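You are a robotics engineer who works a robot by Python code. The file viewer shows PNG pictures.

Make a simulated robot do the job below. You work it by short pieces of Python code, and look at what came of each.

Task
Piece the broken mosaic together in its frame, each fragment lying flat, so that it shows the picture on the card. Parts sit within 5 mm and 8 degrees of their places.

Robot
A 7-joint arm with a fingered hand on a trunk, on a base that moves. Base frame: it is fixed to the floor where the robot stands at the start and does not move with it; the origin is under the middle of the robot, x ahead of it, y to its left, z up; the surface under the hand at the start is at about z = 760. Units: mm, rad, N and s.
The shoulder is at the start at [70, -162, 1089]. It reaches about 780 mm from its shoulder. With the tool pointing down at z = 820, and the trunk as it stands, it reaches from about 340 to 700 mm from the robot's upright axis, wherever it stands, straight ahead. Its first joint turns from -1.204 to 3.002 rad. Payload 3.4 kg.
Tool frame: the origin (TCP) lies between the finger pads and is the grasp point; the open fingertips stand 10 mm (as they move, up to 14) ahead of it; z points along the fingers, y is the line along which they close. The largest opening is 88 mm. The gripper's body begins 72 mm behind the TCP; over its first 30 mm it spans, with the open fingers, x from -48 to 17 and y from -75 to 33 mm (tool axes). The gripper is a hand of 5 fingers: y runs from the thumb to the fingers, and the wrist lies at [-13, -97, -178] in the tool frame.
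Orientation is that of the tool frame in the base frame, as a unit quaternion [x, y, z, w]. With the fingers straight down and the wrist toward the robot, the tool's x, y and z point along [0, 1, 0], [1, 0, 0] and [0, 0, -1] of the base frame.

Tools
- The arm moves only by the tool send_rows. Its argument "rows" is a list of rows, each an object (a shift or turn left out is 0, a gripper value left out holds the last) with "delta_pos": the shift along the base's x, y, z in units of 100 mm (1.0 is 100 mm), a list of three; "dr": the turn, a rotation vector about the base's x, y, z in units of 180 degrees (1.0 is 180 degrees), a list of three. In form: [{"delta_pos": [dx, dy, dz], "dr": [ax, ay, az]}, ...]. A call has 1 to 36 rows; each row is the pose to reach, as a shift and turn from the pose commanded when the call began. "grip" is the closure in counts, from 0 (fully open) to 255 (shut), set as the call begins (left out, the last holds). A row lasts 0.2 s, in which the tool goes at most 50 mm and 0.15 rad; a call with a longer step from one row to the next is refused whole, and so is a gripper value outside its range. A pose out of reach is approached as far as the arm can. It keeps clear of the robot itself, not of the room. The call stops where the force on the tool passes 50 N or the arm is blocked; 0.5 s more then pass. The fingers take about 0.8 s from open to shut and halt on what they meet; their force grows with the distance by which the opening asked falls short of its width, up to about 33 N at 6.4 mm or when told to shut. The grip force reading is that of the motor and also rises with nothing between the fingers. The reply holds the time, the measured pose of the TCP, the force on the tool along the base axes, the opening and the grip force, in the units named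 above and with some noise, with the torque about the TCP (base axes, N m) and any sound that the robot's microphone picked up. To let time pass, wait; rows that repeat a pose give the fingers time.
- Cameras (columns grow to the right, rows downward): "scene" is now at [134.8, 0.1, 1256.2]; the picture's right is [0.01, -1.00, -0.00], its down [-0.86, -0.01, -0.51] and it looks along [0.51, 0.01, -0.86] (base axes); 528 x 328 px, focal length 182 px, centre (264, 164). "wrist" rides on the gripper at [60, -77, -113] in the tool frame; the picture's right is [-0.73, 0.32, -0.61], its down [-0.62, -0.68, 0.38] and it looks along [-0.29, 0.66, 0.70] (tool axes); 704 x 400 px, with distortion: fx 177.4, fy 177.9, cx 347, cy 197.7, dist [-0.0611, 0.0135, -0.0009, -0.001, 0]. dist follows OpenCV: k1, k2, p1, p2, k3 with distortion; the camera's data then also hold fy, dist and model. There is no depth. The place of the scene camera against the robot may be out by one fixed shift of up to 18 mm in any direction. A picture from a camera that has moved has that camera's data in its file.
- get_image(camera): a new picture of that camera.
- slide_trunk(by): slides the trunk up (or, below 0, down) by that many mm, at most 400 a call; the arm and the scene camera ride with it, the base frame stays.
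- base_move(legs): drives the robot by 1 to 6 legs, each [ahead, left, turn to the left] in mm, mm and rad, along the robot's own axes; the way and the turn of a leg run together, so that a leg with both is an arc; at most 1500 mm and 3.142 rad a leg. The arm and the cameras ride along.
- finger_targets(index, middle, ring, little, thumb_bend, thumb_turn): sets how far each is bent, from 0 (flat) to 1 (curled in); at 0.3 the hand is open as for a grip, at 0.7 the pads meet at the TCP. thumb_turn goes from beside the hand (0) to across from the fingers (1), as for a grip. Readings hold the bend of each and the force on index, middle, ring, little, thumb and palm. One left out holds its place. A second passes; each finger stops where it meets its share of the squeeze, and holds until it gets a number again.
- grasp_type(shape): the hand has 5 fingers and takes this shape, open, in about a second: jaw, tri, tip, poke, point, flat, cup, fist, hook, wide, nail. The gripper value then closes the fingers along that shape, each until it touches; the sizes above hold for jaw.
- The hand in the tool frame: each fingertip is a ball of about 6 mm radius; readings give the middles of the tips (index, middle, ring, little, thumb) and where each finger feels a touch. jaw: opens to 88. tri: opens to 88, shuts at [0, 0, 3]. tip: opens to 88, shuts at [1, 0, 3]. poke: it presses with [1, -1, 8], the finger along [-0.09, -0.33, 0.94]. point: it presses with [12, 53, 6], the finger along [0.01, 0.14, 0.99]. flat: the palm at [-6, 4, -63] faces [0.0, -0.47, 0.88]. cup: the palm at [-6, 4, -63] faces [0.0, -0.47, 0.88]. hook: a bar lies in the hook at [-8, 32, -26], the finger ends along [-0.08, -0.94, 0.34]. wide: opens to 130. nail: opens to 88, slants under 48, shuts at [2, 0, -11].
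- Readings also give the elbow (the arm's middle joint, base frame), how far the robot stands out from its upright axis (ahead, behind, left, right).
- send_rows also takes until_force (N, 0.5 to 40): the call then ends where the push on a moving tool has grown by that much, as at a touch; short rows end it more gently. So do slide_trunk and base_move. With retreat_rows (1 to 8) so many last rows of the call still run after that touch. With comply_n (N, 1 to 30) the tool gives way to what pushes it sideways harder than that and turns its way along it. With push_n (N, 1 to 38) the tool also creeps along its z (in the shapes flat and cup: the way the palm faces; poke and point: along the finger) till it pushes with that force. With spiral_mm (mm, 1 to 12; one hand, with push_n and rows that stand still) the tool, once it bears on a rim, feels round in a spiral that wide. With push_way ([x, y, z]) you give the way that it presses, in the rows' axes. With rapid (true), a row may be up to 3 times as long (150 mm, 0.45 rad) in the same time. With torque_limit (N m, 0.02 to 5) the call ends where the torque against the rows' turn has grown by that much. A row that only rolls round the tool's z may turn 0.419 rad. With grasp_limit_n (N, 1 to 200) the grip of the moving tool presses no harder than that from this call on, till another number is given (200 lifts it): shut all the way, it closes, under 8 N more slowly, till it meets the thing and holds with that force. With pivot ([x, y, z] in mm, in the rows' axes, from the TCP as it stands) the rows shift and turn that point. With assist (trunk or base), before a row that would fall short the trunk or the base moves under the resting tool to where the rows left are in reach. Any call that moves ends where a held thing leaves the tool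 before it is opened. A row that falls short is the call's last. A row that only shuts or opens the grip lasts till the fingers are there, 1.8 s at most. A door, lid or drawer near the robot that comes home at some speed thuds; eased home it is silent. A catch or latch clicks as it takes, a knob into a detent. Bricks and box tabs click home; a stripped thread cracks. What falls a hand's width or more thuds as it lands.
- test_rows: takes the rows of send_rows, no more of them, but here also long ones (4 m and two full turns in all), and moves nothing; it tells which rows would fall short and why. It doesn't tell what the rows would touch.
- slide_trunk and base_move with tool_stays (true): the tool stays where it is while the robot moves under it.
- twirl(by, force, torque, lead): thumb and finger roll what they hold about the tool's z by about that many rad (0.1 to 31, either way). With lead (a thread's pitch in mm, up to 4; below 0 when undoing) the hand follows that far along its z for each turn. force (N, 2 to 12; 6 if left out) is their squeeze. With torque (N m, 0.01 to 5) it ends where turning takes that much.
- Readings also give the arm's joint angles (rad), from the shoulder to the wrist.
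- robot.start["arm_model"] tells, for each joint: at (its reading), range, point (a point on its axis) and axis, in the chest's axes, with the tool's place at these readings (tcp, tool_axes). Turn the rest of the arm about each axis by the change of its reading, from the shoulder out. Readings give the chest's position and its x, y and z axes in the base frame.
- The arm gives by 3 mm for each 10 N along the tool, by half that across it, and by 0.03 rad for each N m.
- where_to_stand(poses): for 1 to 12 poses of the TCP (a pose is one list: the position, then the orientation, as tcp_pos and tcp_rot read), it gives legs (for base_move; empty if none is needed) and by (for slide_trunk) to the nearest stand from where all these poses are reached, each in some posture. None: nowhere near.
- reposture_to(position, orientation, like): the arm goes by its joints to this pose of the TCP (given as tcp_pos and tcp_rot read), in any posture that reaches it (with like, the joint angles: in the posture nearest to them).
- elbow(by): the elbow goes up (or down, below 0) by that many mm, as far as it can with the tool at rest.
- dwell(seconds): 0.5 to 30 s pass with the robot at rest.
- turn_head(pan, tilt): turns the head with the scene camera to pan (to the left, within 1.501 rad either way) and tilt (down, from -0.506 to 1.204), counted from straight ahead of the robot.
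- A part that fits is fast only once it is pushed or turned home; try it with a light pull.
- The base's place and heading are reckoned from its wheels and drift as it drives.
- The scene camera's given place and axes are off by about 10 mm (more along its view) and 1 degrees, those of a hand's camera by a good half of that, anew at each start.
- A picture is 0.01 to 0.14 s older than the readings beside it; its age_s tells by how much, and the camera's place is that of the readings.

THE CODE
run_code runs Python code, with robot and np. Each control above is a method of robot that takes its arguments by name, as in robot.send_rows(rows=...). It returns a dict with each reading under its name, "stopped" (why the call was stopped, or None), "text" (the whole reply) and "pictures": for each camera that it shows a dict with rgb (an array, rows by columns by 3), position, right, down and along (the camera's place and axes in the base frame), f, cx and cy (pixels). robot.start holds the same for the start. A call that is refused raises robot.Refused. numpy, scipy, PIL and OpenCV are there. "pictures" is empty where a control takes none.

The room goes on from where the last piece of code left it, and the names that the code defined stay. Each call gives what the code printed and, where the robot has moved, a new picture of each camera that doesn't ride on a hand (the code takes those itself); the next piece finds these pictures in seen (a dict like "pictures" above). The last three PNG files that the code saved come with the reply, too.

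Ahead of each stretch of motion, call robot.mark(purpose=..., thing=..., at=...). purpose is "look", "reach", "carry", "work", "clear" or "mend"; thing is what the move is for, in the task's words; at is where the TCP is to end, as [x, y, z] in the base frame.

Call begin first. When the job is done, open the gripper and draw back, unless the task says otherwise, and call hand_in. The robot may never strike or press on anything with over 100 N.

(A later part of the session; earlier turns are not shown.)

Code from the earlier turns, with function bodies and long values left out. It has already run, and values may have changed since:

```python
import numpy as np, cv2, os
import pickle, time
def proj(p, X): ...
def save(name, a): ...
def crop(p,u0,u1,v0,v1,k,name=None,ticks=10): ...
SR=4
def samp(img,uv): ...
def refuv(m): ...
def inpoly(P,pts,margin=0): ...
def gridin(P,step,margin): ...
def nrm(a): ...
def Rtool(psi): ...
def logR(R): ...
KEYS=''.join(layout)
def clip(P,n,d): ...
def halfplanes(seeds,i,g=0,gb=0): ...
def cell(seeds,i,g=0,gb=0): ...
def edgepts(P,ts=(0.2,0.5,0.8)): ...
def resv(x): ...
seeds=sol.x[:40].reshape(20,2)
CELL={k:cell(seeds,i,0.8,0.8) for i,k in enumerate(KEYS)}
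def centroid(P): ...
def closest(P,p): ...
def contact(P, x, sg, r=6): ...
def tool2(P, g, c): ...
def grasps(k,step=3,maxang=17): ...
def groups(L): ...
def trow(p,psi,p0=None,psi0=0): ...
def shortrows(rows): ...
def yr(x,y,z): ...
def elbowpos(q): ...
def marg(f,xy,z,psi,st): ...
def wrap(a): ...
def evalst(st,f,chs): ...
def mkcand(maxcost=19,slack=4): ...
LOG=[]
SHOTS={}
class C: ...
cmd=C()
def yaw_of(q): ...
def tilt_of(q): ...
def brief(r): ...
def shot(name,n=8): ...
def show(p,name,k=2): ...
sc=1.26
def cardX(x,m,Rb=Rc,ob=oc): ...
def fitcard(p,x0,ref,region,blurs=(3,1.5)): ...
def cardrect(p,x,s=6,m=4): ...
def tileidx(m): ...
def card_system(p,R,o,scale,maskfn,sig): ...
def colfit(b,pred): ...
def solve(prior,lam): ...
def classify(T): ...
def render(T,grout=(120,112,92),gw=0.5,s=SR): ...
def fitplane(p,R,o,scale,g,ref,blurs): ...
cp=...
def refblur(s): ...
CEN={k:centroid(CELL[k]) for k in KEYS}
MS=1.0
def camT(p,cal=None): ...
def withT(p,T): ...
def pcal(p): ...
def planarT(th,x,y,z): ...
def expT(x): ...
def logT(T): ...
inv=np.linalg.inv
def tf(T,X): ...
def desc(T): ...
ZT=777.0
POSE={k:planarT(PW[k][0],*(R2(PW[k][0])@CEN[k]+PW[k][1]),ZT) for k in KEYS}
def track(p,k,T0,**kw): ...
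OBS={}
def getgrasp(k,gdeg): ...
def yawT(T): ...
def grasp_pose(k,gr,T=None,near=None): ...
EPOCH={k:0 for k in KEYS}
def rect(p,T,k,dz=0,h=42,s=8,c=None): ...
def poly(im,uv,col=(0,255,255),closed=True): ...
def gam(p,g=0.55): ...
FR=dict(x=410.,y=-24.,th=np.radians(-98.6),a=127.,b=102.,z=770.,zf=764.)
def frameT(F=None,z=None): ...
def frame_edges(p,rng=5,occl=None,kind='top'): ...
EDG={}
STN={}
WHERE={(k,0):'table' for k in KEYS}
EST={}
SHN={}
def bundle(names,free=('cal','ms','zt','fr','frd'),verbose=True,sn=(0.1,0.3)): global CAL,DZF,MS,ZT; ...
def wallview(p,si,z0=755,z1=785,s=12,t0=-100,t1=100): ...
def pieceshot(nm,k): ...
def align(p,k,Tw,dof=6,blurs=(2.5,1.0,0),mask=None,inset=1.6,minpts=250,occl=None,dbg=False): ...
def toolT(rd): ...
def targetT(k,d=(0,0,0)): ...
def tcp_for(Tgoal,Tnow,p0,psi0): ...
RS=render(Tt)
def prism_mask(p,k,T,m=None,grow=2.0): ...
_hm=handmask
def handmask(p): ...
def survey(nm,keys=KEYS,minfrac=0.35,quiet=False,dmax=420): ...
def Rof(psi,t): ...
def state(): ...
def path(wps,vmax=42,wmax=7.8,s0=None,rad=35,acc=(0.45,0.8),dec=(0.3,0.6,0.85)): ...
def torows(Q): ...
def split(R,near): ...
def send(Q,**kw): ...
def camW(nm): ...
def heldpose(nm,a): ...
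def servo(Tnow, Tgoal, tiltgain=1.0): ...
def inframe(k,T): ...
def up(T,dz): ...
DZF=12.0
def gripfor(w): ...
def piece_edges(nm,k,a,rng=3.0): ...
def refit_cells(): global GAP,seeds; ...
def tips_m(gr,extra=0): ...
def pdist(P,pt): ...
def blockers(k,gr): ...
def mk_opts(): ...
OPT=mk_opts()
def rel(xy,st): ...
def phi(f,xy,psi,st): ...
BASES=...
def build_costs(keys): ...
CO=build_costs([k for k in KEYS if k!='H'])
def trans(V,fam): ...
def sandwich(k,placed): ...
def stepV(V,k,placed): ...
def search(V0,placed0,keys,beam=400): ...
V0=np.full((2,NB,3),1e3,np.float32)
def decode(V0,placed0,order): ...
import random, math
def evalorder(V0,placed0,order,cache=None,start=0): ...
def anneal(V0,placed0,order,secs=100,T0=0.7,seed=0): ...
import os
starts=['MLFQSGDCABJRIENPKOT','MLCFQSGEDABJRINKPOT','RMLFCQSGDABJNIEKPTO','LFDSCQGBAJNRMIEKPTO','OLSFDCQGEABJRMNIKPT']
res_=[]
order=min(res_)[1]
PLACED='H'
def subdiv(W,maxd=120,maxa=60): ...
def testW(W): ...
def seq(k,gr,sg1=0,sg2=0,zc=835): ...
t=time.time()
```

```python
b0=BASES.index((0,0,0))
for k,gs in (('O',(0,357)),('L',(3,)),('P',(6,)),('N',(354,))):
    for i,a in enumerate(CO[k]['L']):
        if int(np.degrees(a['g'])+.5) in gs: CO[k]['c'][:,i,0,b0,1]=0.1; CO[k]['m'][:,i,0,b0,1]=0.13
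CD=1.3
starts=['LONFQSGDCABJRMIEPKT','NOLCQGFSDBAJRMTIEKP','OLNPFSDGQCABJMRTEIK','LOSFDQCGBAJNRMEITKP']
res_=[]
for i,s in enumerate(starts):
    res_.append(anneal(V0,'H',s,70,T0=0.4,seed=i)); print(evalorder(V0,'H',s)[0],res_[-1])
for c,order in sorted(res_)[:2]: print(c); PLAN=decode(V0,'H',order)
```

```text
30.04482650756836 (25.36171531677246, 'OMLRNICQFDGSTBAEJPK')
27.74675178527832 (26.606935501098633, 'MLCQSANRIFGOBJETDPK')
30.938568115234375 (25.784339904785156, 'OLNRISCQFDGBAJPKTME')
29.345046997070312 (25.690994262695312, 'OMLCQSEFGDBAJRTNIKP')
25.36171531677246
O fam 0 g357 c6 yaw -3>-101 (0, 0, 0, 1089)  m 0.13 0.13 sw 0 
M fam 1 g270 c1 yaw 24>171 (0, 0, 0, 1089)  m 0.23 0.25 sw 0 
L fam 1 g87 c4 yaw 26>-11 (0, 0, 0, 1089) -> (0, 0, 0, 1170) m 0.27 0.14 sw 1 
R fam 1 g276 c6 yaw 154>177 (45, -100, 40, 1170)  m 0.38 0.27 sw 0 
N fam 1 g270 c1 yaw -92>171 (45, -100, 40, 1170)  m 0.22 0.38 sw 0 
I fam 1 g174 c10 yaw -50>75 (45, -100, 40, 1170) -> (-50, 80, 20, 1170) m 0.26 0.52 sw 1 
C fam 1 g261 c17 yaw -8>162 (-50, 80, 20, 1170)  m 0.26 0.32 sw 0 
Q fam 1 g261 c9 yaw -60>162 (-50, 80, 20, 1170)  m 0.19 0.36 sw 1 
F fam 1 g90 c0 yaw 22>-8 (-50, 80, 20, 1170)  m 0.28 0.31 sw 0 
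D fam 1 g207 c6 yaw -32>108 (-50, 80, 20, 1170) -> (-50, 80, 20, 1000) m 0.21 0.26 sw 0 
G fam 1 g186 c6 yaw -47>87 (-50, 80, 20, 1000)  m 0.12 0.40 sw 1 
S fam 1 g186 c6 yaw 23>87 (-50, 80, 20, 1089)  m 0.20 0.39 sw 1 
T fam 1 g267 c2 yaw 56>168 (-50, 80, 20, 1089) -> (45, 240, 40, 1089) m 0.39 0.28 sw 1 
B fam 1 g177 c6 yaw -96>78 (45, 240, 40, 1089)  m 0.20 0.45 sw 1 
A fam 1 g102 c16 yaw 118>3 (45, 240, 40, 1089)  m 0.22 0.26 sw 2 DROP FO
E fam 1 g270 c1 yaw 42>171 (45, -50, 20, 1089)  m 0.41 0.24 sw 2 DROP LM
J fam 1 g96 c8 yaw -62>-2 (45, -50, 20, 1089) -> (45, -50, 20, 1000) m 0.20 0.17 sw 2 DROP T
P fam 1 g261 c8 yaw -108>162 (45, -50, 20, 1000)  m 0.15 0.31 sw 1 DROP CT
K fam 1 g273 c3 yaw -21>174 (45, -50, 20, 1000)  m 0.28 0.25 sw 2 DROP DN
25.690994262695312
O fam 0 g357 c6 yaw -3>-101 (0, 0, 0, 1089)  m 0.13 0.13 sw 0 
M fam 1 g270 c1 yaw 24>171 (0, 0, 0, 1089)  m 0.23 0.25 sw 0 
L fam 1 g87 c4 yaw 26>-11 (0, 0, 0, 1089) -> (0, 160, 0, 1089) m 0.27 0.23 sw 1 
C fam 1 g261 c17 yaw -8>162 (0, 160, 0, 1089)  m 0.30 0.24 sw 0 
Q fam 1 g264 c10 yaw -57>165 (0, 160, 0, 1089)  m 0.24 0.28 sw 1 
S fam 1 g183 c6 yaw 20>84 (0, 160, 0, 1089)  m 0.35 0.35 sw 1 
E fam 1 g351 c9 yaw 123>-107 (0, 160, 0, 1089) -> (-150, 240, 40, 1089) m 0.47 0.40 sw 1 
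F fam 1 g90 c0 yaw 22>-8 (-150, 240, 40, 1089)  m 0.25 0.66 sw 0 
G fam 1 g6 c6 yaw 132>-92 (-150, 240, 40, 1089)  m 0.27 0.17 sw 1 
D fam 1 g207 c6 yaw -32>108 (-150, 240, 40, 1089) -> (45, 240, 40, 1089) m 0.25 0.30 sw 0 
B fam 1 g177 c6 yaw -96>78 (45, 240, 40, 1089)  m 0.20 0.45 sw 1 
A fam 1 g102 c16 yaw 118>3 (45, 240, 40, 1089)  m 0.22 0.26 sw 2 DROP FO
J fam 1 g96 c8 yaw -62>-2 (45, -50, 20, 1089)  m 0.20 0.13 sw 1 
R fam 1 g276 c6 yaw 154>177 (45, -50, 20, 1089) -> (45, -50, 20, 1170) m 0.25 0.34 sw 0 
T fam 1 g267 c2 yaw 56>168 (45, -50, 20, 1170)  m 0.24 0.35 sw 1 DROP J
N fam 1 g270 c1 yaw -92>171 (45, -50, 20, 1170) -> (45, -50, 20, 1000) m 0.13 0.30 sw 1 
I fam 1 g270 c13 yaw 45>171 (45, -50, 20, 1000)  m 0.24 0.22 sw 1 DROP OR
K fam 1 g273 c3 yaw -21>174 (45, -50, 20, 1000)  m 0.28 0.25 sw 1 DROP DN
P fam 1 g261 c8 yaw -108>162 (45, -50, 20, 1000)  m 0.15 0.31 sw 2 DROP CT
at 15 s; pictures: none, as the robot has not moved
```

```python
from scipy.optimize import linprog
G0=0.8; BEV=0.15
def Mrel(k,T=None): return inv(frameT(z=ZT+DZF))@(POSE[k] if T is None else T)
def outline(k,M=None,bottom=False):
    P=(cell(seeds,KEYS.index(k),G0/2,G0/2)-CEN[k])*MS
    if M is None: return P+CEN[k]*MS
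    return tf(M,np.c_[P,np.full(len(P),-18. if bottom else 0)])[:,:2]
def sepaxis(A_,B_):
    best=(-1e9,None)
    for P,sg in((A_,1),(B_,-1)):
        c=P.mean(0)
        for i in range(len(P)):
            e=P[(i+1)%len(P)]-P[i]
            if np.linalg.norm(e)<0.5: continue
            n=np.array([e[1],-e[0]])/np.linalg.norm(e); n=n*np.sign(n@(P[i]-c))*sg
            g=(B_@n).min()-(A_@n).max()
            if g>best[0]: best=(g,n)
    return best
def gaps(k,P,placed):
    o={}
    for j in placed:
        if j!=k:
            g,n=sepaxis(P,outline(j,Mrel(j)))
            if g<6: o[j]=round(float(g),2)
    for nm,ax,sg,h in(('r',0,1,FR['a']),('l',0,-1,FR['a']),('t',1,1,FR['b']),('b',1,-1,FR['b'])):
        g=h-BEV-(P[:,ax]*sg).max()
        if g<6: o['rim_'+nm]=round(float(g),2)
    return o
def slack(order,placed,gmin=0.35,dmax=2.4,verbose=True):
    n=len(order); OL={k:outline(k) for k in order}; OL.update({k:outline(k,Mrel(k)) for k in placed})
    # per piece: d(2), insertion d'(2), c, u1,u2,u3 (concave pieces), |d|(2), |d'-d|(2), violation
    nv=13; ix={k:i*nv for i,k in enumerate(order)}; A_=[];b_=[]
    def con(terms,rhs):
        r=np.zeros(n*nv)
        for i,v in terms: r[i]+=v
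        A_.append(r); b_.append(rhs)
    for a,k in enumerate(order):
        i=ix[k]; nb=[]
        for j in list(placed)+list(order[:a]):
            g,nn=sepaxis(OL[k],OL[j])
            if g<6: nb.append((g,nn,ix.get(j)))
        for ax,sg,h in((0,1,FR['a']),(0,-1,FR['a']),(1,1,FR['b']),(1,-1,FR['b'])):
            g=h-BEV-(OL[k][:,ax]*sg).max()
            if g<8: nb.append((g,np.eye(2)[ax]*sg,None))
        for g,nn,j in nb:
            oth=[] if j is None else [(j,-nn[0]),(j+1,-nn[1])]
            con([(i,nn[0]),(i+1,nn[1]),(i+12,-1)]+oth,g-gmin); con([(i+2,nn[0]),(i+3,nn[1]),(i+4,1)]+oth,g)
        con([(i+5,1),(i+6,1),(i+7,1),(i+4,-1)],0)
        for ax in(0,1):
            for sg in(1,-1): con([(i+ax,sg),(i+8+ax,-1)],0); con([(i+2+ax,sg),(i+ax,-sg),(i+10+ax,-1)],0)
        for an in np.arange(8)*np.pi/4: con([(i,np.cos(an)),(i+1,np.sin(an))],dmax)
    c=np.tile([0,0,0,0,0,-10,-3,-0.7,.12,.12,.08,.08,30],n); bd=[(None,None)]*5+[(None,1.0),(0,0.4),(0,0.5),(0,None),(0,None),(0,3),(0,3),(0,None)]
    s=linprog(c,np.array(A_),np.array(b_),bounds=bd*n); x=s.x.reshape(n,nv)
    o={k:dict(d=x[a,:2],di=x[a,2:4],c=x[a,4]) for a,k in enumerate(order)}
    if verbose: print(' '.join('%s(%.1f,%.1f)c%.1f'%(k,*v['d'],v['c']) for k,v in o.items()),'viol %.2f'%x[:,12].max())
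    return o
ORDER='OMLRNICQFDGSTBAEJPK'
SL=slack(ORDER,PLACED); print(gaps('H',outline('H',Mrel('H')),PLACED))
```

```text
O(-0.4,-0.0)c1.9 M(-0.0,-1.2)c1.9 L(-0.0,-0.3)c1.4 R(0.0,-1.2)c1.9 N(-0.0,-1.2)c1.9 I(0.1,0.3)c1.3 C(0.5,-1.2)c1.9 Q(-1.1,-1.2)c1.2 F(-0.0,1.0)c1.9 D(0.0,0.2)c1.9 G(-1.1,-1.6)c1.3 S(0.4,-0.0)c1.3 T(-0.0,0.3)c1.2 B(-0.2,-0.0)c1.2 A(-0.0,-0.0)c1.0 E(-0.0,-0.0)c1.2 J(-0.0,-0.0)c1.0 P(-0.3,-0.0)c1.4 K(-0.0,-0.0)c1.0 viol 0.00
{'rim_l': 1.54}
at 15 s; pictures: none, as the robot has not moved
```

```python
T=inv(toolT(SHOTS['H3']['read']))@camT(SHOTS['H3'])@OBS[('H3','H',1)]['Tc']; print('H in tool',desc(T))
for t_ in SHOTS['H3']['read']['fingertips'][:2]+SHOTS['H3']['read']['fingertips'][4:]:
    m=tf(inv(T),np.array(t_)); print('tip to side %.1f depth %.1f'%(closest((CELL['H']-CEN['H'])*MS,m[:2])[0],-m[2]))
CARD_R,CARD_O=cp['H4'][0].as_matrix(),cp['H4'][1].copy()
HS=[((0,45,0),9),((0,-45,0),9),((0,52,-25),16),((0,-48,-30),16),((0,45,-55),20),((-25,35,-55),25),((-5,-45,-65),25),((-15,0,-85),38),((-15,-45,-110),42),((60,-77,-113),35),((30,-85,-135),35),((-13,-75,-150),45),((-13,-97,-178),55)]
HP=np.array([h[0] for h in HS],float); HR=np.array([h[1] for h in HS],float)
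def card_clear(Q):
    best=1e9
    for q in Q:
        X=HP@Rof(q[3],q[4:]).T+q[:3]; c=(X-CARD_O)@CARD_R
        d=np.stack([np.maximum(abs(c[:,0])-146*sc,0),np.maximum(np.maximum(c[:,1]-132*sc,-112*sc-c[:,1]),0),np.maximum(c[:,2],0)],1)
        best=min(best,(np.linalg.norm(d,axis=1)-HR).min())
    return best
def tablepoly(j): return tf(POSE[j],np.c_[(CELL[j]-CEN[j])*MS,np.zeros(len(CELL[j]))])[:,:2]
def pick_clear(k,gr,wopen):
    tips=[tf(POSE[k],np.r_[(t-CEN[k])*MS,0])[:2] for t in tips_m(gr,(wopen-gr['w'])/2)]
    FRP=tf(frameT(),np.array([[140,115,0],[-140,115,0],[-140,-115,0],[140,-115,0.]]))[:,:2]
    return min([(round(float(min(pdist(tablepoly(j),t) for t in tips))-6,1),j) for j in KEYS if j!=k and j not in PLACED]+[(round(float(min(pdist(FRP,t) for t in tips))-6,1),'frame')])
NS=[0]; STATION=0; HELD=None; NAMES={'B':'top left corner','J':'top edge, sun','F':'top edge, middle','A':'top edge, ear tip','S':'top right corner','H':'left border','T':'tail','D':'bird and back','O':'head','L':'right border, upper','G':'left border, hind foot','P':'haunch','K':'belly','I':'foreleg and grapes','E':'right border, lower','Q':'bottom left corner','C':'bottom edge, left','N':'bottom edge, middle','R':'bottom edge, right','M':'bottom right corner'}
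def thing(k): return 'mosaic fragment (%s)'%NAMES[k]
KEEP=['start','H0','H1','H4']
def look(tag,held=None,keys=None,free=('cal','ms','zt','fr','frd','dzf'),verbose=False,win=14):
    global HELD
    NS[0]+=1; nm='%s_%d'%(tag,NS[0]); p=shot(nm); STN[nm]=STATION; ex=np.zeros((400,704),np.uint8); a=None
    if held:
        a=track(p,held,camT(p)@HELD['Tc']); print('held ncc %.2f frac %.2f moved'%(a['ncc'],a['frac']),logT(inv(HELD['Tc'])@a['Tc']).round(2)); HELD=a; prism_mask(p,held,a['T'],ex)
    p['extra']=ex
    ks=[k for k in (KEYS if keys is None else keys) if k!=held]
    o=survey(nm,ks,quiet=True,minfrac=0.4)
    ex2=ex.copy()
    for j in PLACED: prism_mask(p,j,POSE[j],ex2,1.0)
    p['extra']=ex2; EDG[nm]=frame_edges(p,3); p['extra']=ex
    names=list(SHOTS); names=[n for n in names if n in KEEP or n in names[-win:]]
    bundle(names,free=free,verbose=verbose,sn=(0.1,0.6)); print(nm,'edges',len(EDG[nm]),'shot corr',SHN[nm].round(2))
    return nm,o
def meas_off(): return np.array(cmd.last['tcp_pos'])-cmd.p
OFFS=np.zeros(3)
def reach(k,gr,sg=0,via=(),zc=832,zh=812,first_up=True,**kw):
    xy,a=grasp_pose(k,gr); a+=360*sg
    W=([(*cmd.p[:2],zc,cmd.psi)] if first_up else [])+list(via)+[(*(xy-OFFS[:2]),zc,a),(*(xy-OFFS[:2]),zh,a)]
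    Q=path(W,rad=30); s,t=shortrows(torows(Q[:36])); cc=card_clear(np.vstack([Q,[np.r_[xy,777,a,0,0]]]))
    print('rows',len(Q),'card clearance %.0f'%cc,'finger clearance',pick_clear(k,gr,gr['w']+18),t)
    if s or cc<12 or len(Q)>36: raise RuntimeError('path not ok')
    robot.mark(purpose='reach',thing=thing(k),at=[float(xy[0]),float(xy[1]),777.])
    send(Q,**kw); nm,o=look(k+'hov'); KEEP.append(nm); show(SHOTS[nm],'w.png'); return nm,o
gr=getgrasp('O',0); nm,o=reach('O',gr); print(desc(POSE['O']),meas_off())
```

```text
H in tool th -169.07 xyz [-4.86 -4.48 -1.47] tilt [-0.6 -0.3]
tip to side 7.6 depth 4.9
tip to side 6.0 depth 4.8
tip to side 1.9 depth 4.8
rows 12 card clearance 124 finger clearance (29.6, 'M') every row is in reach
t18.2 stop: None tcp [ 537.7 -265.2  809.8] yaw -0.32 tilt [-0.41 -0.08] | cmd [ 541.3 -262.7  812. ] -0.52 | F [0.6, 0.0, -0.5] w 65.4 gf 0.1 q [ 1.74  1.03 -2.14  1.81 -2.23  0.75 -1.99]
Ohov_1 seen J0.88 O0.98 P0.99 I0.97 | rejected L(-0.42,f0.96)
Ohov_1 edges 15 shot corr [-0.1   0.07 -0.07 -0.17 -0.17 -0.23]
th -0.45 xyz [ 545.91 -263.08  778.12] tilt [0. 0.] [-3.55 -2.54 -2.2 ]
at 18 s; pictures: scene, w.png
```

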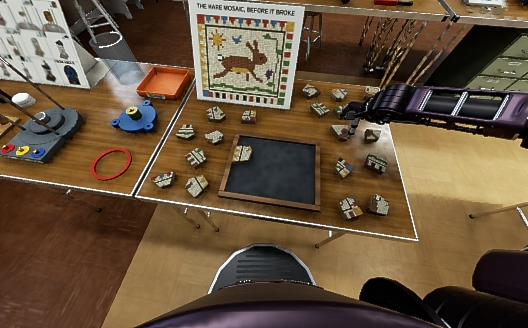

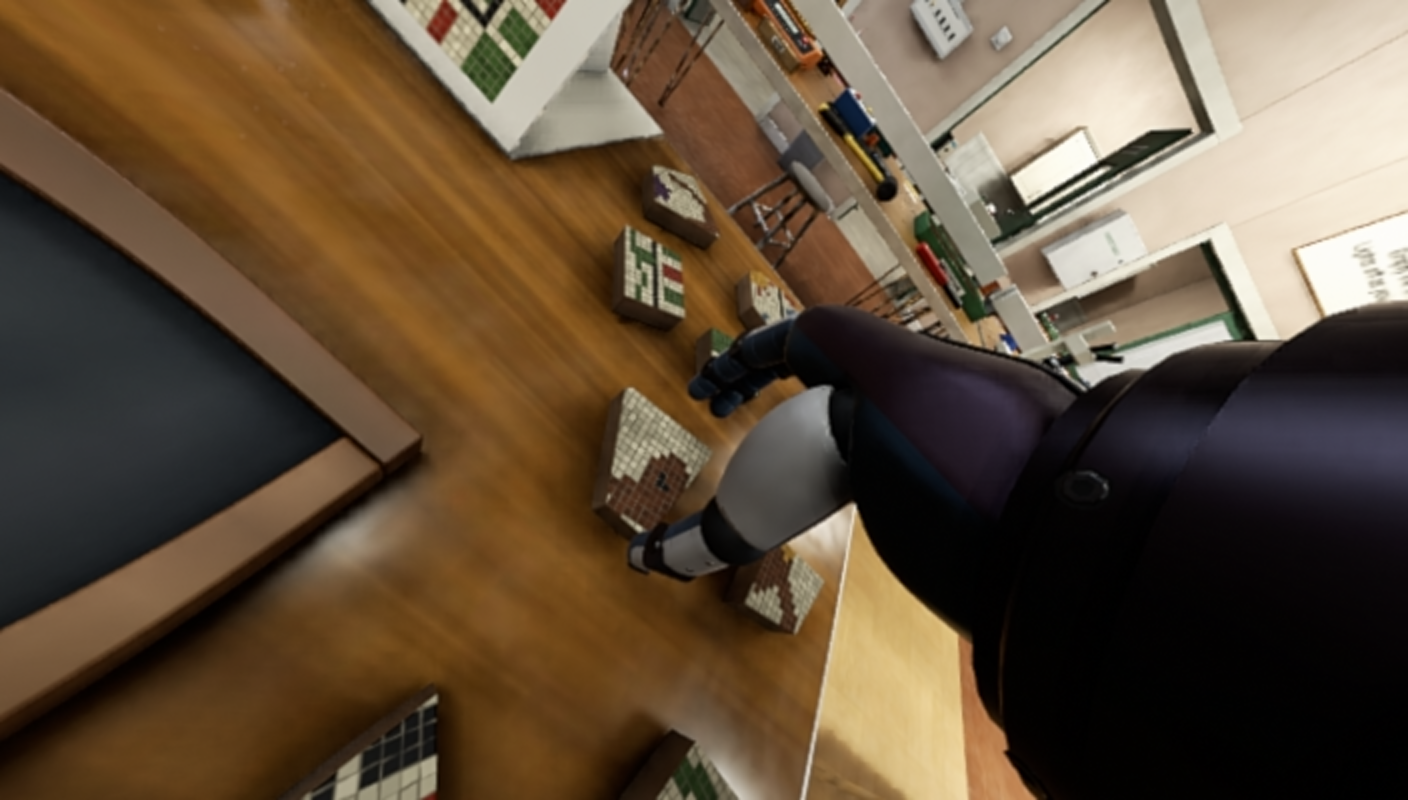

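```python
def coarse(p,k,T0,rng=10,arng=9):
    q=pcal(p); mk=handmask(p); g=gridin(CELL[k],2,3); G=np.c_[(g-CEN[k])*MS,np.zeros(len(g))]; rv=samp(refblur(2),refuv(g)); im=cv2.GaussianBlur(p['rgb'],(0,0),1.0); best=(-1,T0)
    for a in np.arange(-arng,arng+.1,3):
        for dx in np.arange(-rng,rng+.1,2):
            for dy in np.arange(-rng,rng+.1,2):
                T=T0@planarT(np.radians(a),dx,dy,0); X=tf(T,G); d=X-q['position']; uv=proj(q,X)
                ok=(uv[:,0]>2)&(uv[:,0]<701)&(uv[:,1]>2)&(uv[:,1]<397)&((d@q['along'])/np.linalg.norm(d,axis=1)>0.36); ok[ok]&=mk[uv[ok,1].astype(int),uv[ok,0].astype(int)]==0
                if ok.mean()<0.35: continue
                s=(nrm(samp(im,uv[ok]))*nrm(rv[ok])).sum()
                if s>best[0]: best=(s,T)
    return best[1]
_track=track
def track(p,k,T0,**kw):
    a=align(p,k,T0,6,(1.2,0),**kw) if (k,EPOCH[k]) in EST else None
    if a is not None and a['ncc']>0.94 and np.linalg.norm(a['T'][:3,3]-T0[:3,3])<4: return a
    b=_track(p,k,T0,**kw)
    if b is not None and b['ncc']<0.9 and b['frac']>0.35:
        T1=coarse(p,k,T0); c=align(p,k,T1,3,(1.5,),**kw); c=c and align(p,k,c['T'],6,(1.0,0),**kw)
        if c and c['ncc']>b['ncc']: b=c
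    if a is not None and (b is None or a['ncc']>b['ncc']): return a
    return b
o=survey(nm,'L')
GOFF=np.array([0,2.0,0])   # tool-frame offset between where the camera sees a piece and where the fingers meet it
def grip_it(k,gr,nm,depth=4.5,force=10):
    global HELD
    a=OBS[(nm,k,EPOCH[k])]; Tp=heldpose(nm,a); Tp=planarT(np.radians(yawT(Tp)),*POSE[k][:3,3]); Tp=POSE[k]
    rd=SHOTS[nm]['read']; Ttool=camW(nm)@inv(camT(SHOTS[nm]))@toolT(rd)
    xy,ya=grasp_pose(k,gr,Tp); goal=np.r_[xy,Tp[2,3]-depth+3.2]+Rtool(np.radians(ya))@GOFF
    g=np.r_[cmd.p+goal-Ttool[:3,3],cmd.psi+wrap(ya-split(Ttool[:3,:3],cmd.psi)[0]),0,0]; print('descend by',(g-state()).round(1))
    mid=g.copy(); mid[2]+=16
    send(path([mid,g],vmax=14,rad=8,acc=(0.6,),dec=(0.45,0.8)),grip=gripfor(gr['w']+19))
    r=send(np.array([state()]),grip=255,grasp_limit_n=force); print('fingers',r['finger forces'],r['fingertips'][:2],r['fingertips'][4])
    EPOCH[k]+=1; WHERE[(k,EPOCH[k])]='table'
    n2,o=look(k+'grip'); HELD=o[k]
    T=inv(toolT(r))@camT(SHOTS[n2])@HELD['Tc']; out=[]
    for t_ in r['fingertips'][:2]+r['fingertips'][4:]:
        m=tf(inv(T),np.array(t_)); out.append('%.1f/%.1f'%(closest((CELL[k]-CEN[k])*MS,m[:2])[0],-m[2]))
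    print('in tool',desc(T),'tip side/depth',out,'pushed',logT(inv(Tp)@POSE[k]).round(2)); return n2
n2=grip_it('O',gr,nm); show(SHOTS[n2],'w.png')
```

```text
Ohov_1 L ok  ncc 0.98 frac 0.96 mmpx 1.61 th -60.77 xyz [ 653.28 -205.26  778.89] tilt [ 0.2 -0.4]
descend by [  6.3   2.5 -33.1  -0.1   0.    0. ]
t19.5 stop: None tcp [ 545.6 -261.   778. ] yaw -0.81 tilt [ 0.08 -0.08] | cmd [ 547.5 -260.2  778.9] -0.62 | F [-1.1, -0.1, 0.1] w 79.3 gf 0.2 q [ 1.63  0.98 -2.13  1.74 -2.33  0.7  -1.91]
t21.1 stop: None tcp [ 545.4 -261.   777.7] yaw -0.81 tilt [ 0.08 -0.08] | cmd [ 547.5 -260.2  778.9] -0.62 | F [0.2, 0.4, -0.4] w 58.2 gf 0.1 q [ 1.63  0.99 -2.12  1.74 -2.33  0.7  -1.91]
fingers [0.4, 0.0, 0.0, 0.0, 0.0, 0.0] [[7.0, 31.2, 3.4], [-6.9, 31.9, 4.1]] [0.2, -38.5, 2.7]
Ogrip_2 seen J0.93 O0.97 L0.99 P0.99 I0.97 
Ogrip_2 edges 8 shot corr [-0.03  0.08 -0.05 -0.43 -0.44  0.27]
in tool th 89.90 xyz [-2.52 -0.57 -1.38] tilt [-0.3  0.2] tip side/depth ['7.0/4.7', '6.9/5.3', '4.7/4.2'] pushed [ 0.    0.   -0.27 -0.18 -0.46 -0.09]
at 21 s; pictures: scene, w.png
```

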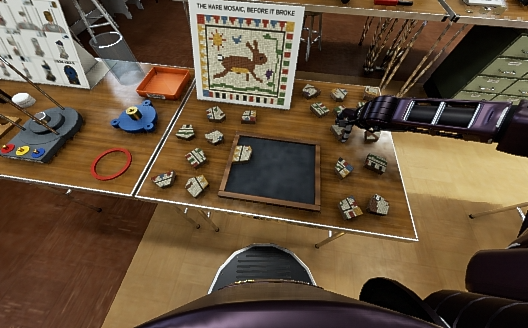

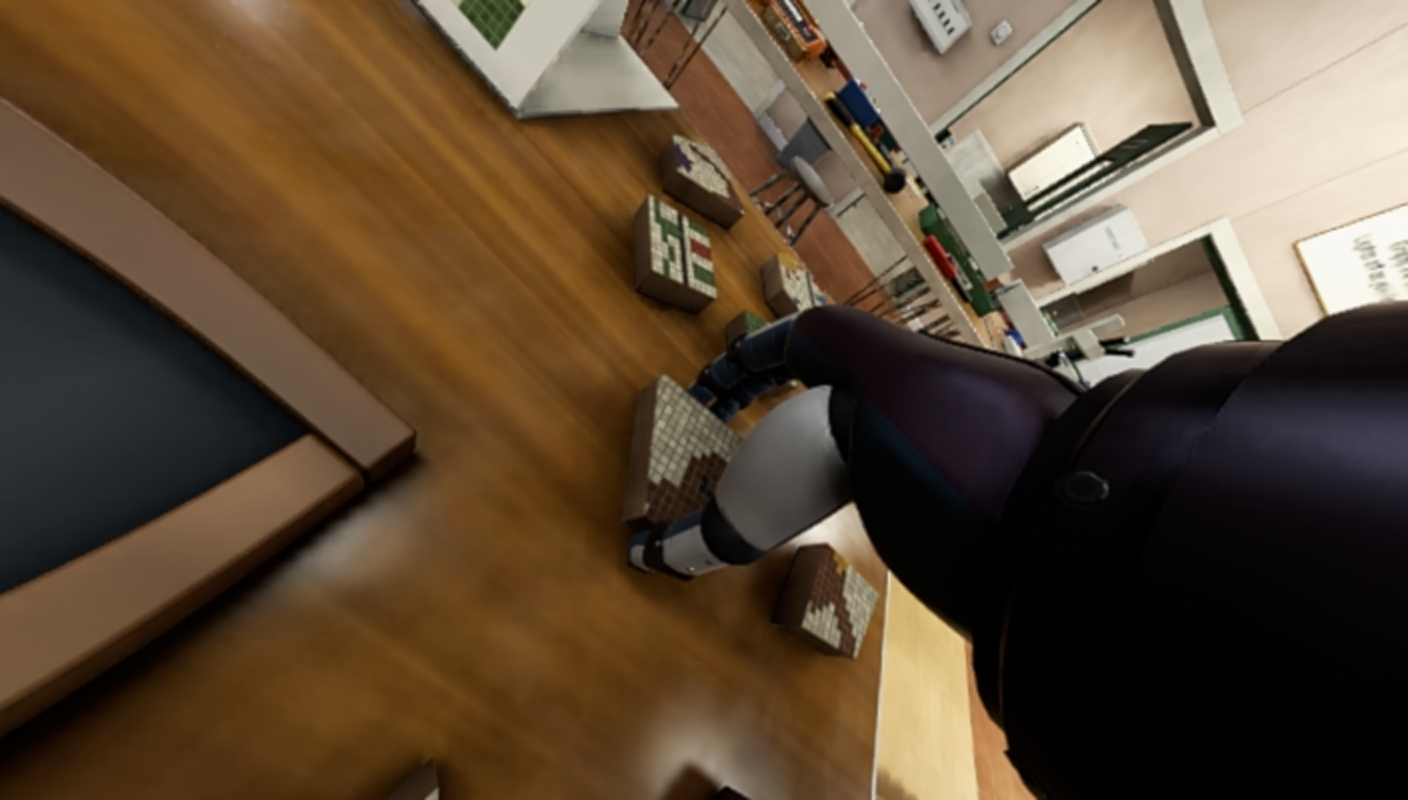

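```python
def grip_report(k,r):
    global HELD
    EPOCH[k]+=1; WHERE[(k,EPOCH[k])]='table'; Tp=POSE[k].copy()
    print('fingers',r['finger forces'],r['fingertips'][:2],r['fingertips'][4])
    n2,o=look(k+'grip'); HELD=o[k]
    T=inv(toolT(r))@camT(SHOTS[n2])@HELD['Tc']; out=[]
    for t_ in r['fingertips'][:2]+r['fingertips'][4:]:
        m=tf(inv(T),np.array(t_)); out.append('%.1f/%.1f'%(closest((CELL[k]-CEN[k])*MS,m[:2])[0],-m[2]))
    print('in tool',desc(T),'tip side/depth',out,'pushed',logT(inv(Tp)@POSE[k]).round(2)); return n2
r=send(np.array([state()]*2)); n2=grip_report('O',r)
```

```text
t22.0 stop: None tcp [ 545.5 -261.   777.6] yaw -0.81 tilt [ 0.08 -0.08] | cmd [ 547.5 -260.2  778.9] -0.62 | F [0.2, -0.5, 0.5] w 54.9 gf 9.5 q [ 1.63  0.98 -2.12  1.74 -2.33  0.7  -1.91]
fingers [5.1, 4.6, 0.0, 0.1, 9.3, 0.0] [[6.8, 28.3, 3.4], [-7.2, 29.3, 3.4]] [-0.4, -36.0, 3.7]
Ogrip_3 seen J0.93 O0.97 L0.99 P0.99 I0.97 
Ogrip_3 edges 8 shot corr [-0.04  0.07 -0.06 -0.33 -0.34  0.25]
in tool th 89.53 xyz [-2.4  -0.57 -1.64] tilt [-0.4  0.4] tip side/depth ['4.2/4.9', '4.2/4.8', '2.1/5.6'] pushed [ 0.    0.    0.71  0.19 -0.11 -0.05]
at 22 s; pictures: scene
```

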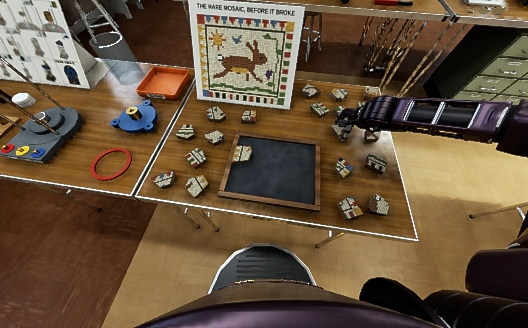

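```python
GOFF=np.array([0,1.0,0])
def lastshot(): return list(SHOTS)[-1]
def carry(k,dpsi,via=(),zc=835,dz=24,d=None,lift=True):
    nm=lastshot(); Tn=heldpose(nm,HELD); d=SL[k]['di'] if d is None else d
    g=servo(Tn,up(targetT(k,(*d,0)),0),0.0); g[3]=cmd.psi+dpsi+wrap(g[3]-cmd.psi-dpsi); g[4:]=0
    h=g.copy(); h[2]+=dz; t_=g.copy(); t_[2]=zc
    Q=path(([(*cmd.p[:2],zc,cmd.psi)] if lift else [])+list(via)+[t_,h],rad=30)
    if len(Q)>36: raise RuntimeError('too long %d'%len(Q))
    s,t=shortrows(torows(np.vstack([Q,[g]])[-36:])); cc=card_clear(Q); print('rows',len(Q),'to',g.round(1),'card clearance %.0f'%cc,t)
    if s or cc<12: raise RuntimeError('path not ok')
    robot.mark(purpose='carry',thing=thing(k),at=[float(v) for v in g[:3]])
    send(Q); return status(k,'over')
def status(k,tag):
    nm,o=look(k+tag,held=k); Tn=heldpose(nm,HELD); M=Mrel(k,Tn)
    print(k,inframe(k,Tn),'gaps(bottom)',gaps(k,outline(k,M,True),PLACED)); return Tn
Tn=carry('O',-98); KEEP.append(lastshot()); show(SHOTS[lastshot()],'w.png')
_=bundle([n for n in SHOTS if n not in('H6','H7')],free=('cal','ms','zt','fr','frd','dzf'),sn=(0.1,0.6)); Tn=heldpose(lastshot(),HELD); print(inframe('O',Tn),'H',inframe('H',POSE['H']))
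```

```text
rows 16 to [426.3 -83.1 789.8 -99.3   0.    0. ] card clearance 169 every row is in reach
t25.7 stop: None tcp [425.1 -83.  812.8] yaw -99.40 tilt [0.13 0.22] | cmd [426.3 -83.1 813.8] -99.27 | F [-0.4, 0.1, -0.6] w 50.5 gf 9.7 q [ 1.93  0.06 -2.41  1.76 -1.25  1.39 -0.01]
held ncc 0.92 frac 0.51 moved [24.99  0.94  3.71  1.23 -7.22 -8.22]
Oover_4 seen L0.97 P0.97 Q0.96 R0.96 M0.96 
Oover_4 edges 28 shot corr [ 0.02 -0.11  0.1  -0.46  1.26  0.31]
O d=(-1.89, -7.92) turn 2.06 dz 16.24 tilt [  1.2 -14.4] gaps(bottom) {}
cal [-0.94 -0.3   0.21  2.25  1.51  1.93] +- [0.09 0.06 0.1  1.13 0.77 1.29]
ms [99.49] +- [0.11]
zt [778.42] +- [1.77]
fr [-172.76  406.75  -27.14] +- [0.16 0.43 0.43]
frd [125.75 100.91 776.84] +- [0.17 0.14 1.77]
dzf [12.] +- [0.25]
rms 0.96 worst [(('H8', 'Q'), 2.8), (('H4', 'Q'), 2.6), (('start', 'F'), 2.2), (('Ogrip_3', 'O'), 2.2), (('Ogrip_3', 'P'), 1.9)]
shot noise rms [0.06 0.07 0.1  0.47 0.7  0.57]
d=(-1.84, -7.94) turn 2.08 dz 16.24 tilt [  1.2 -14.4] H d=(0.10, -0.07) turn 0.38 dz 0.00 tilt [0. 0.]
at 26 s; pictures: scene, w.png
```

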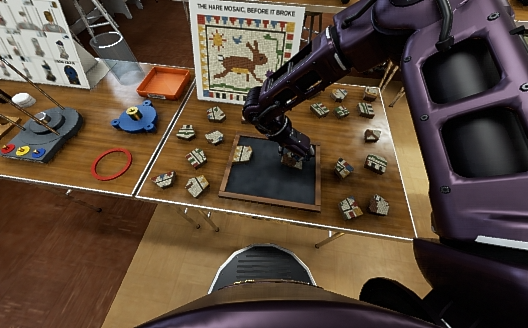

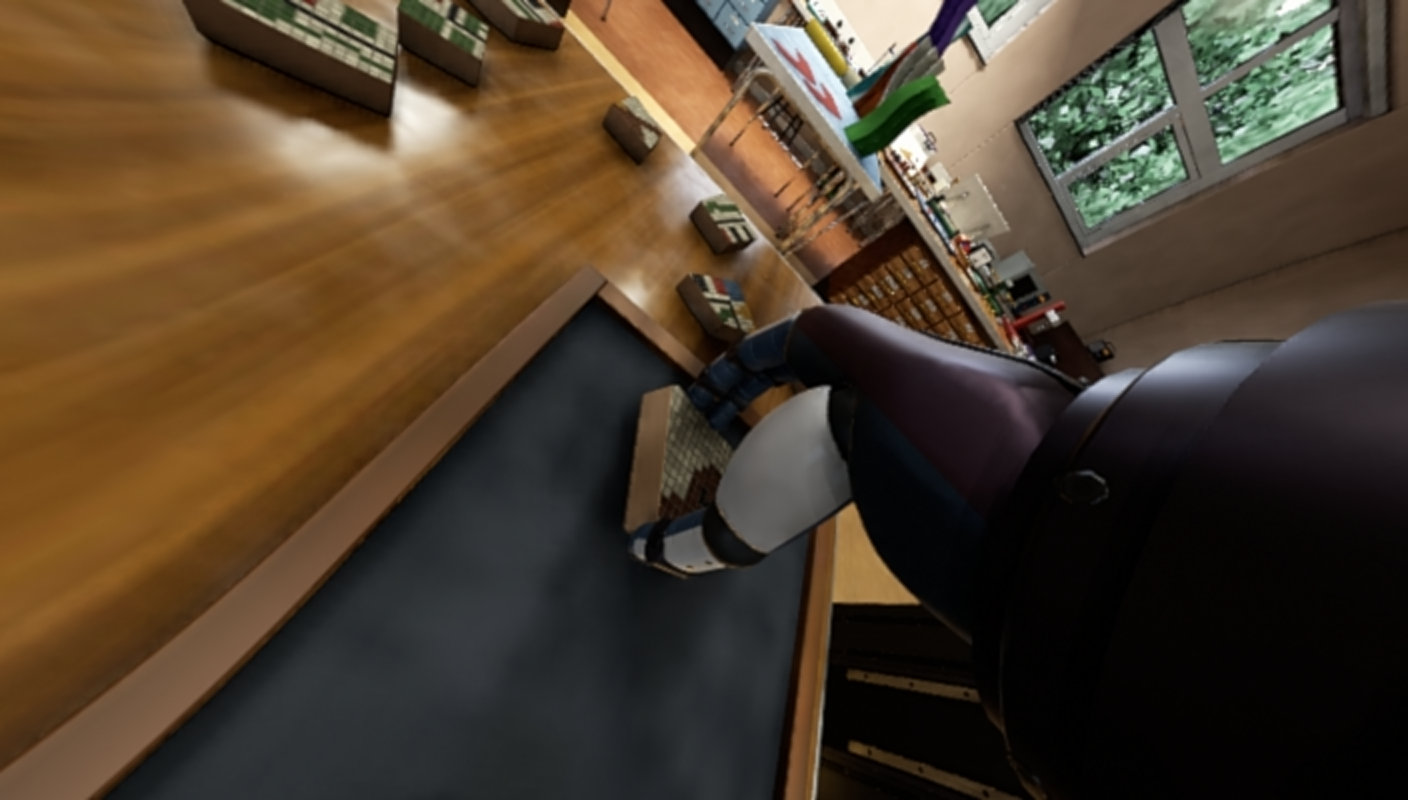

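```python
r=cmd.last; print(r['finger forces'],r['fingertips'],r.get('touch'),r['ft_torque'],r['bend'])
for L_ in LOG[-3:-1]: print(L_['finger forces'],L_['fingertips'],L_.get('touch'),L_['ft_torque'],L_['bend'])
nm=lastshot()
def tipsrep(k,nm,a):
    r=SHOTS[nm]['read']; T=inv(toolT(r))@camT(SHOTS[nm])@a['Tc']; print('in tool',desc(T))
    for t_ in r['fingertips'][:2]+r['fingertips'][4:]:
        m=tf(inv(T),np.array(t_)); print('  tip',m.round(1),'side %.1f'%(closest((CELL[k]-CEN[k])*MS,m[:2])[0]*(-1 if inpoly((CELL[k]-CEN[k])*MS,m[None,:2])[0] else 1)))
tipsrep('O','Ogrip_3',OBS[('Ogrip_3','O',EPOCH['O'])]); tipsrep('O',nm,HELD); print((CELL['O']-CEN['O']).round(1))
def overlay(nm,k,a,box=(295,395,170,300),z=7):
    p=SHOTS[nm]; im=crop(gam(p,0.6),*box,z); q=withT(p,np.eye(4)); P=(CELL[k]-CEN[k])*a['ms']
    for dz in(0,-18): poly(im,(proj(q,tf(a['Tc'],np.c_[P,np.full(len(P),dz)]))-[box[0],box[2]])*z,(0,255,255) if dz==0 else (0,255,0))
    return im
save('r.png',np.hstack([overlay('Ogrip_3','O',OBS[('Ogrip_3','O',EPOCH['O'])]),overlay(nm,'O',HELD)]))
```

```text
[4.1, 4.3, 0.1, 0.0, 8.6, 0.1] [[7.6, 28.3, 2.6], [-7.1, 29.2, 3.7], [-21.2, -4.1, -54.1], [-30.8, -5.4, -59.2], [0.0, -36.0, 1.9]] [[6.7, 25.0, 2.3], [-6.9, 24.8, 4.7], None, None, [-0.2, -32.3, 2.8]] [0.06, -0.02, 0.01] [0.5, 0.49, 1.0, 1.0, 0.45, 0.99]
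[0.4, 0.0, 0.0, 0.0, 0.0, 0.0] [[7.0, 31.2, 3.4], [-6.9, 31.9, 4.1], [-21.0, -6.2, -46.5], [-31.3, -7.2, -51.3], [0.2, -38.5, 2.7]] [[6.6, 25.7, 3.9], None, None, None, None] [0.01, -0.02, 0.0] [0.47, 0.46, 0.95, 0.96, 0.41, 0.99]
[5.1, 4.6, 0.0, 0.1, 9.3, 0.0] [[6.8, 28.3, 3.4], [-7.2, 29.3, 3.4], [-21.3, -6.3, -50.2], [-29.4, -7.3, -55.0], [-0.4, -36.0, 3.7]] [[6.3, 24.9, 3.0], [-7.0, 26.1, 3.3], None, None, [-1.0, -32.9, 3.1]] [0.01, 0.03, -0.01] [0.49, 0.49, 0.98, 0.99, 0.42, 0.99]
in tool th 89.52 xyz [-4.78 -0.9  -1.52] tilt [-0.4  0.4]
  tip [29.3 11.3 -4.8] side 4.7
  tip [30.2 -2.7 -4.7] side 4.8
  tip [-35.    4.6  -5.5] side 2.2
in tool th 87.50 xyz [-10.78   2.86   5.4 ] tilt [-14.3   1.1]
  tip [26.2 17.5 -1.4] side 1.9
  tip [26.5  2.9  1.2] side 1.4
  tip [-38.4  12.9  -0. ] side 6.8
[[ 23.6  31.6]
 [ 22.1  33.4]
 [-32.2  10.4]
 [-35.5 -13.9]
 [ 26.7 -28.2]
 [ 27.  -28. ]]
at 26 s; pictures: r.png
```

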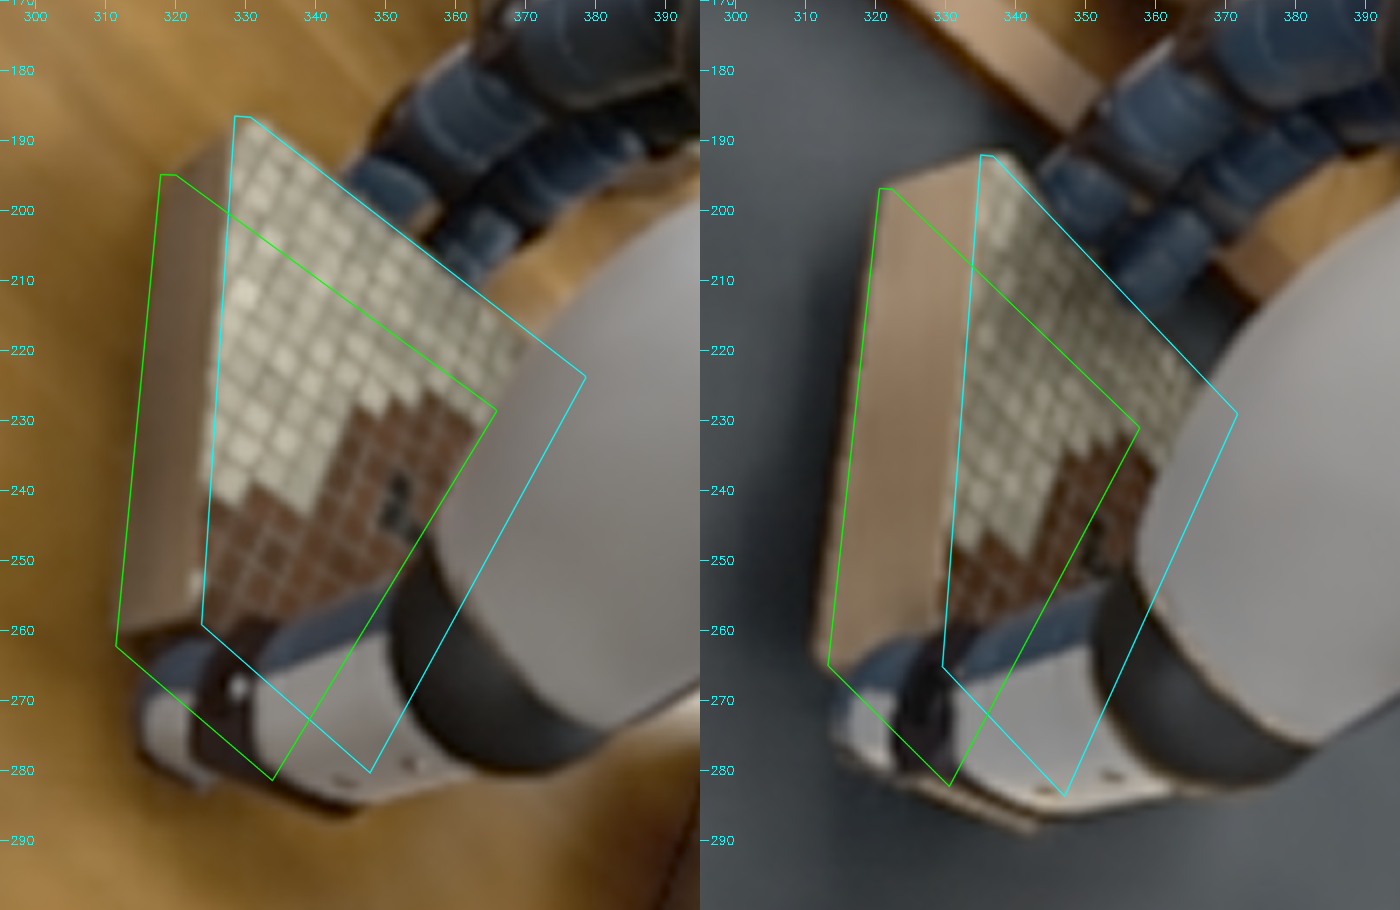

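```python
def align(p,k,Tw,dof=6,blurs=(2.5,1.0,0),mask=None,inset=1.6,minpts=250,prior=None):
    q=pcal(p); mask=handmask(p) if mask is None else mask
    g=gridin(CELL[k],0.7,inset); G=np.c_[(g-CEN[k])*MS,np.zeros(len(g))]
    idx=list(range(6)) if dof==6 else [2,3,4]
    for b in blurs:
        Xw=tf(Tw,G); zc=(Xw-q['position'])@q['along']
        if zc.min()<25: return None
        uv=proj(q,Xw)
        ok=(uv[:,0]>2)&(uv[:,0]<701)&(uv[:,1]>2)&(uv[:,1]<397)&(zc/np.linalg.norm(Xw-q['position'],axis=1)>0.36)
        ok[ok]&=mask[uv[ok,1].round().astype(int),uv[ok,0].round().astype(int)]==0
        if ok.sum()<minpts: return None
        c=G[ok].mean(0); Jm=(proj(q,tf(Tw,c+np.array([[1,0,0],[0,1,0.]])))-proj(q,tf(Tw,c[None]))); mmpx=1/np.sqrt(abs(np.linalg.det(Jm)))
        sp_=b/mmpx; im=cv2.GaussianBlur(q['rgb'],(0,0),sp_) if sp_>0.3 else q['rgb']
        if b>1.2: ok&=inpoly(CELL[k],g,inset+b*0.6)
        elif mmpx>1.2: ok&=inpoly(CELL[k],g,inset+0.6*(mmpx-1))
        if ok.sum()<50: return None
        # blur the reference with the picture's own (anisotropic) pixel footprint
        Ji=inv(Jm.T); Cv=Ji@Ji.T*0.72**2+np.eye(2)*(b*b+0.02); 
        lo=refuv(CEN[k]+np.array([-52.,52])).astype(int); lo=np.maximum(lo,0); sub=RS[lo[1]:lo[1]+104*SR,lo[0]:lo[0]+104*SR]
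        h=int(min(30,np.ceil(2.6*np.sqrt(np.linalg.eigvalsh(Cv).max())*SR))); kx,ky=np.meshgrid(np.arange(-h,h+1)/SR,-np.arange(-h,h+1)/SR); Ci=inv(Cv)
        ker=np.exp(-0.5*(Ci[0,0]*kx*kx+2*Ci[0,1]*kx*ky+Ci[1,1]*ky*ky)); sub=cv2.filter2D(sub,-1,(ker/ker.sum()).astype(np.float32))
        rv=samp(sub,refuv(g[ok])-lo); Gk=G[ok]; w=np.ones(len(Gk))
        x_,y_=((Gk-c)[:,:2]/20).T; terms=[x_,y_]+([x_*x_,x_*y_,y_*y_] if b<1.3 else [])
        if b==0 and mmpx<1.4:
            cg=np.stack(np.meshgrid(np.arange(-45,46,11.),np.arange(-45,46,11.)),-1).reshape(-1,2); Bf=np.exp(-((Gk[:,None,:2]-cg)**2).sum(-1)/(2*7.5**2)); terms+=list(Bf[:,Bf.max(0)>0.55].T)
        nA=8+len(terms); Aa=np.zeros((len(Gk),3,nA)); lum=rv.mean(1)/150
        for ch in range(3): Aa[:,ch,ch]=rv[:,ch]; Aa[:,ch,3+ch]=1
        Aa[:,:,6]=rv.mean(1)[:,None]; Aa[:,:,7]=(lum**2)[:,None]*100
        for j,t_ in enumerate(terms): Aa[:,:,8+j]=rv*t_[:,None]
        Aa=Aa.reshape(-1,nA); neff=min(1,(0.7/max(mmpx,b))**2)/8
        for it in range(14):
            S=lambda x:samp(im,proj(q,tf(Tw@expT(x),Gk))).ravel()
            v=S(np.zeros(6)); st=np.array([1.5,1.5,1.5,.35,.35,.35])*max(1,b/1.5)
            J=np.stack([(S(np.eye(6)[i]*st[i])-S(-np.eye(6)[i]*st[i]))/(2*st[i]) for i in idx],1)
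            W=np.repeat(w,3)[:,None]; AW=Aa*W; Pi=np.linalg.solve(AW.T@AW+1e-2*np.eye(nA),AW.T)
            r=v-Aa@(Pi@(v*W[:,0])); Jp=J*W-AW@(Pi@(J*W))
            e=np.linalg.norm(r.reshape(-1,3),axis=1); s=max(2.5,np.median(e)); 
            H=Jp.T@Jp*neff/s**2; gr_=Jp.T@(r*W[:,0])*neff/s**2
            if prior is not None:
                r0=prior(Tw); Jq=np.stack([(prior(Tw@expT(np.eye(6)[i]*0.05))-r0)/0.05 for i in idx],1); H=H+Jq.T@Jq; gr_=gr_+Jq.T@r0
            dx=-np.linalg.solve(H+1e-4*np.diag(np.diag(H)),gr_)
            dx*=min(1,max(1,b)/max(1e-9,np.abs(dx/np.array([4,4,4,1,1,1.])[idx]).max()))
            x=np.zeros(6); x[idx]=dx; Tw=Tw@expT(x); w=1/np.sqrt(1+(e/(2*s))**2)
            if np.abs(dx).max()<0.012 and it>1: break
    J=np.stack([(S(np.eye(6)[i]*st[i])-S(-np.eye(6)[i]*st[i]))/(2*st[i]) for i in range(6)],1); Jp=J*W-AW@(Pi@(J*W))
    Bs=np.stack([np.ones(len(x_))]+terms,1); hp=lambda a:a-Bs@np.linalg.lstsq(Bs,a,rcond=None)[0]
    ncc=float((nrm(hp(np.log(v.reshape(-1,3)+15)))*nrm(hp(np.log(rv+15)))).sum())
    return dict(T=Tw,Tc=inv(camT(p))@Tw,H=Jp.T@Jp/(s*s)*neff,ncc=ncc,n=int(ok.sum()),frac=ok.sum()/len(g),mmpx=mmpx,k=k,ms=MS,s=s)
def tips_world(p):
    r=p['read']; return tf(toolT(r),np.array(r['fingertips'])[[0,1,4]])
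def tipsides(k,T,X):
    P=(CELL[k]-CEN[k])*MS; m=tf(inv(T),X); return np.array([closest(P,t[:2])[0]*(-1 if inpoly(P,t[None,:2])[0] else 1) for t in m]),-m[:,2]
def track_held(p,k,Tc0,asym0):
    X=tips_world(p); T0=camT(p)@Tc0; Tt=toolT(p['read']); mk=_hm(p)
    def prior(T):
        s,d=tipsides(k,T,X); return np.array([((s[0]+s[1])/2-s[2]-asym0)/0.9])
    best=None
    for rot in (0,-5,5,-10,10,-15,15):
        Rk=Tt@expT([0,np.radians(rot)*100,0,0,0,0])@np.array([[1,0,0,0],[0,1,0,0],[0,0,1,-3.],[0,0,0,1]]); Rk=Tt@planarT(0,0,0,3)@expT([0,np.radians(rot)*100,0,0,0,0])@inv(Tt@planarT(0,0,0,3))
        a=align(p,k,Rk@T0,6,(2,1,0) if rot else (1,0),mask=mk,prior=prior)
        if a and (best is None or a['ncc']>best['ncc']): best=a
        if rot==0 and a and a['ncc']>0.95 and np.abs(logT(inv(T0)@a['T'])[:3]).max()<6: break
    return best
pg=SHOTS['Ogrip_3']; ag=OBS[('Ogrip_3','O',EPOCH['O'])]; ag2=align(pg,'O',camT(pg)@ag['Tc'],6,(0,)); print('grip',ag['ncc'],ag2['ncc'],logT(inv(ag['Tc'])@ag2['Tc']).round(2))
s,d=tipsides('O',ag2['T'],tips_world(pg)); ASYM=(s[0]+s[1])/2-s[2]; print(s,d,ASYM)
p=SHOTS[nm]
for T0 in (ag2['Tc'],HELD['Tc']):
    a=track_held(p,'O',T0,ASYM); print('ncc %.3f'%a['ncc'],'s',a['s'],np.sqrt(np.diag(inv(a['H']))).round(2)); tipsrep('O',nm,a)
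a2=align(p,'O',a['T'],6,(0,),mask=_hm(p)); print('free',a2['ncc']); tipsrep('O',nm,a2)
im,f=rect(p,a['T'],'O',h=40,s=9); im=np.clip(im*1.6,0,255).astype(np.uint8); poly(im,f(CELL['O']))
U,V=np.meshgrid(CEN['O'][0]-40+(np.arange(720)+.5)/9,CEN['O'][1]+40-(np.arange(720)+.5)/9)
save('r.png',np.hstack([im,samp(refblur(0.6),refuv(np.stack([U,V],-1)))]))
```

```text
grip 0.9701501535520365 0.9627260510317511 [-0.12  0.29 -0.05 -0.33  0.22  0.46]
[5.04 5.14 1.81] [5.18 5.09 6.03] 3.2834378139864167
ncc 0.943 s 3.1703918003318847 [0.38 0.3  0.28 0.14 0.16 0.16]
in tool th 87.67 xyz [-8.42 -0.19  1.07] tilt [-15.9   1.9]
  tip [29.1 14.  -5. ] side 4.7
  tip [29.5 -0.4 -1.9] side 4.2
  tip [-35.4   9.   -4.3] side 3.2
ncc 0.944 s 3.1057724277024628 [0.38 0.3  0.28 0.14 0.16 0.16]
in tool th 87.66 xyz [-8.39 -0.22  1.01] tilt [-15.9   1.9]
  tip [29.2 14.  -5. ] side 4.7
  tip [29.5 -0.5 -2. ] side 4.2
  tip [-35.4   9.   -4.4] side 3.1
free 0.9481954667162201
in tool th 87.59 xyz [-9.    0.53  2.12] tilt [-15.7   1.5]
  tip [28.4 14.8 -4.3] side 4.0
  tip [28.7  0.4 -1.3] side 3.5
  tip [-36.1  10.   -3.2] side 4.0
at 26 s; pictures: r.png
```

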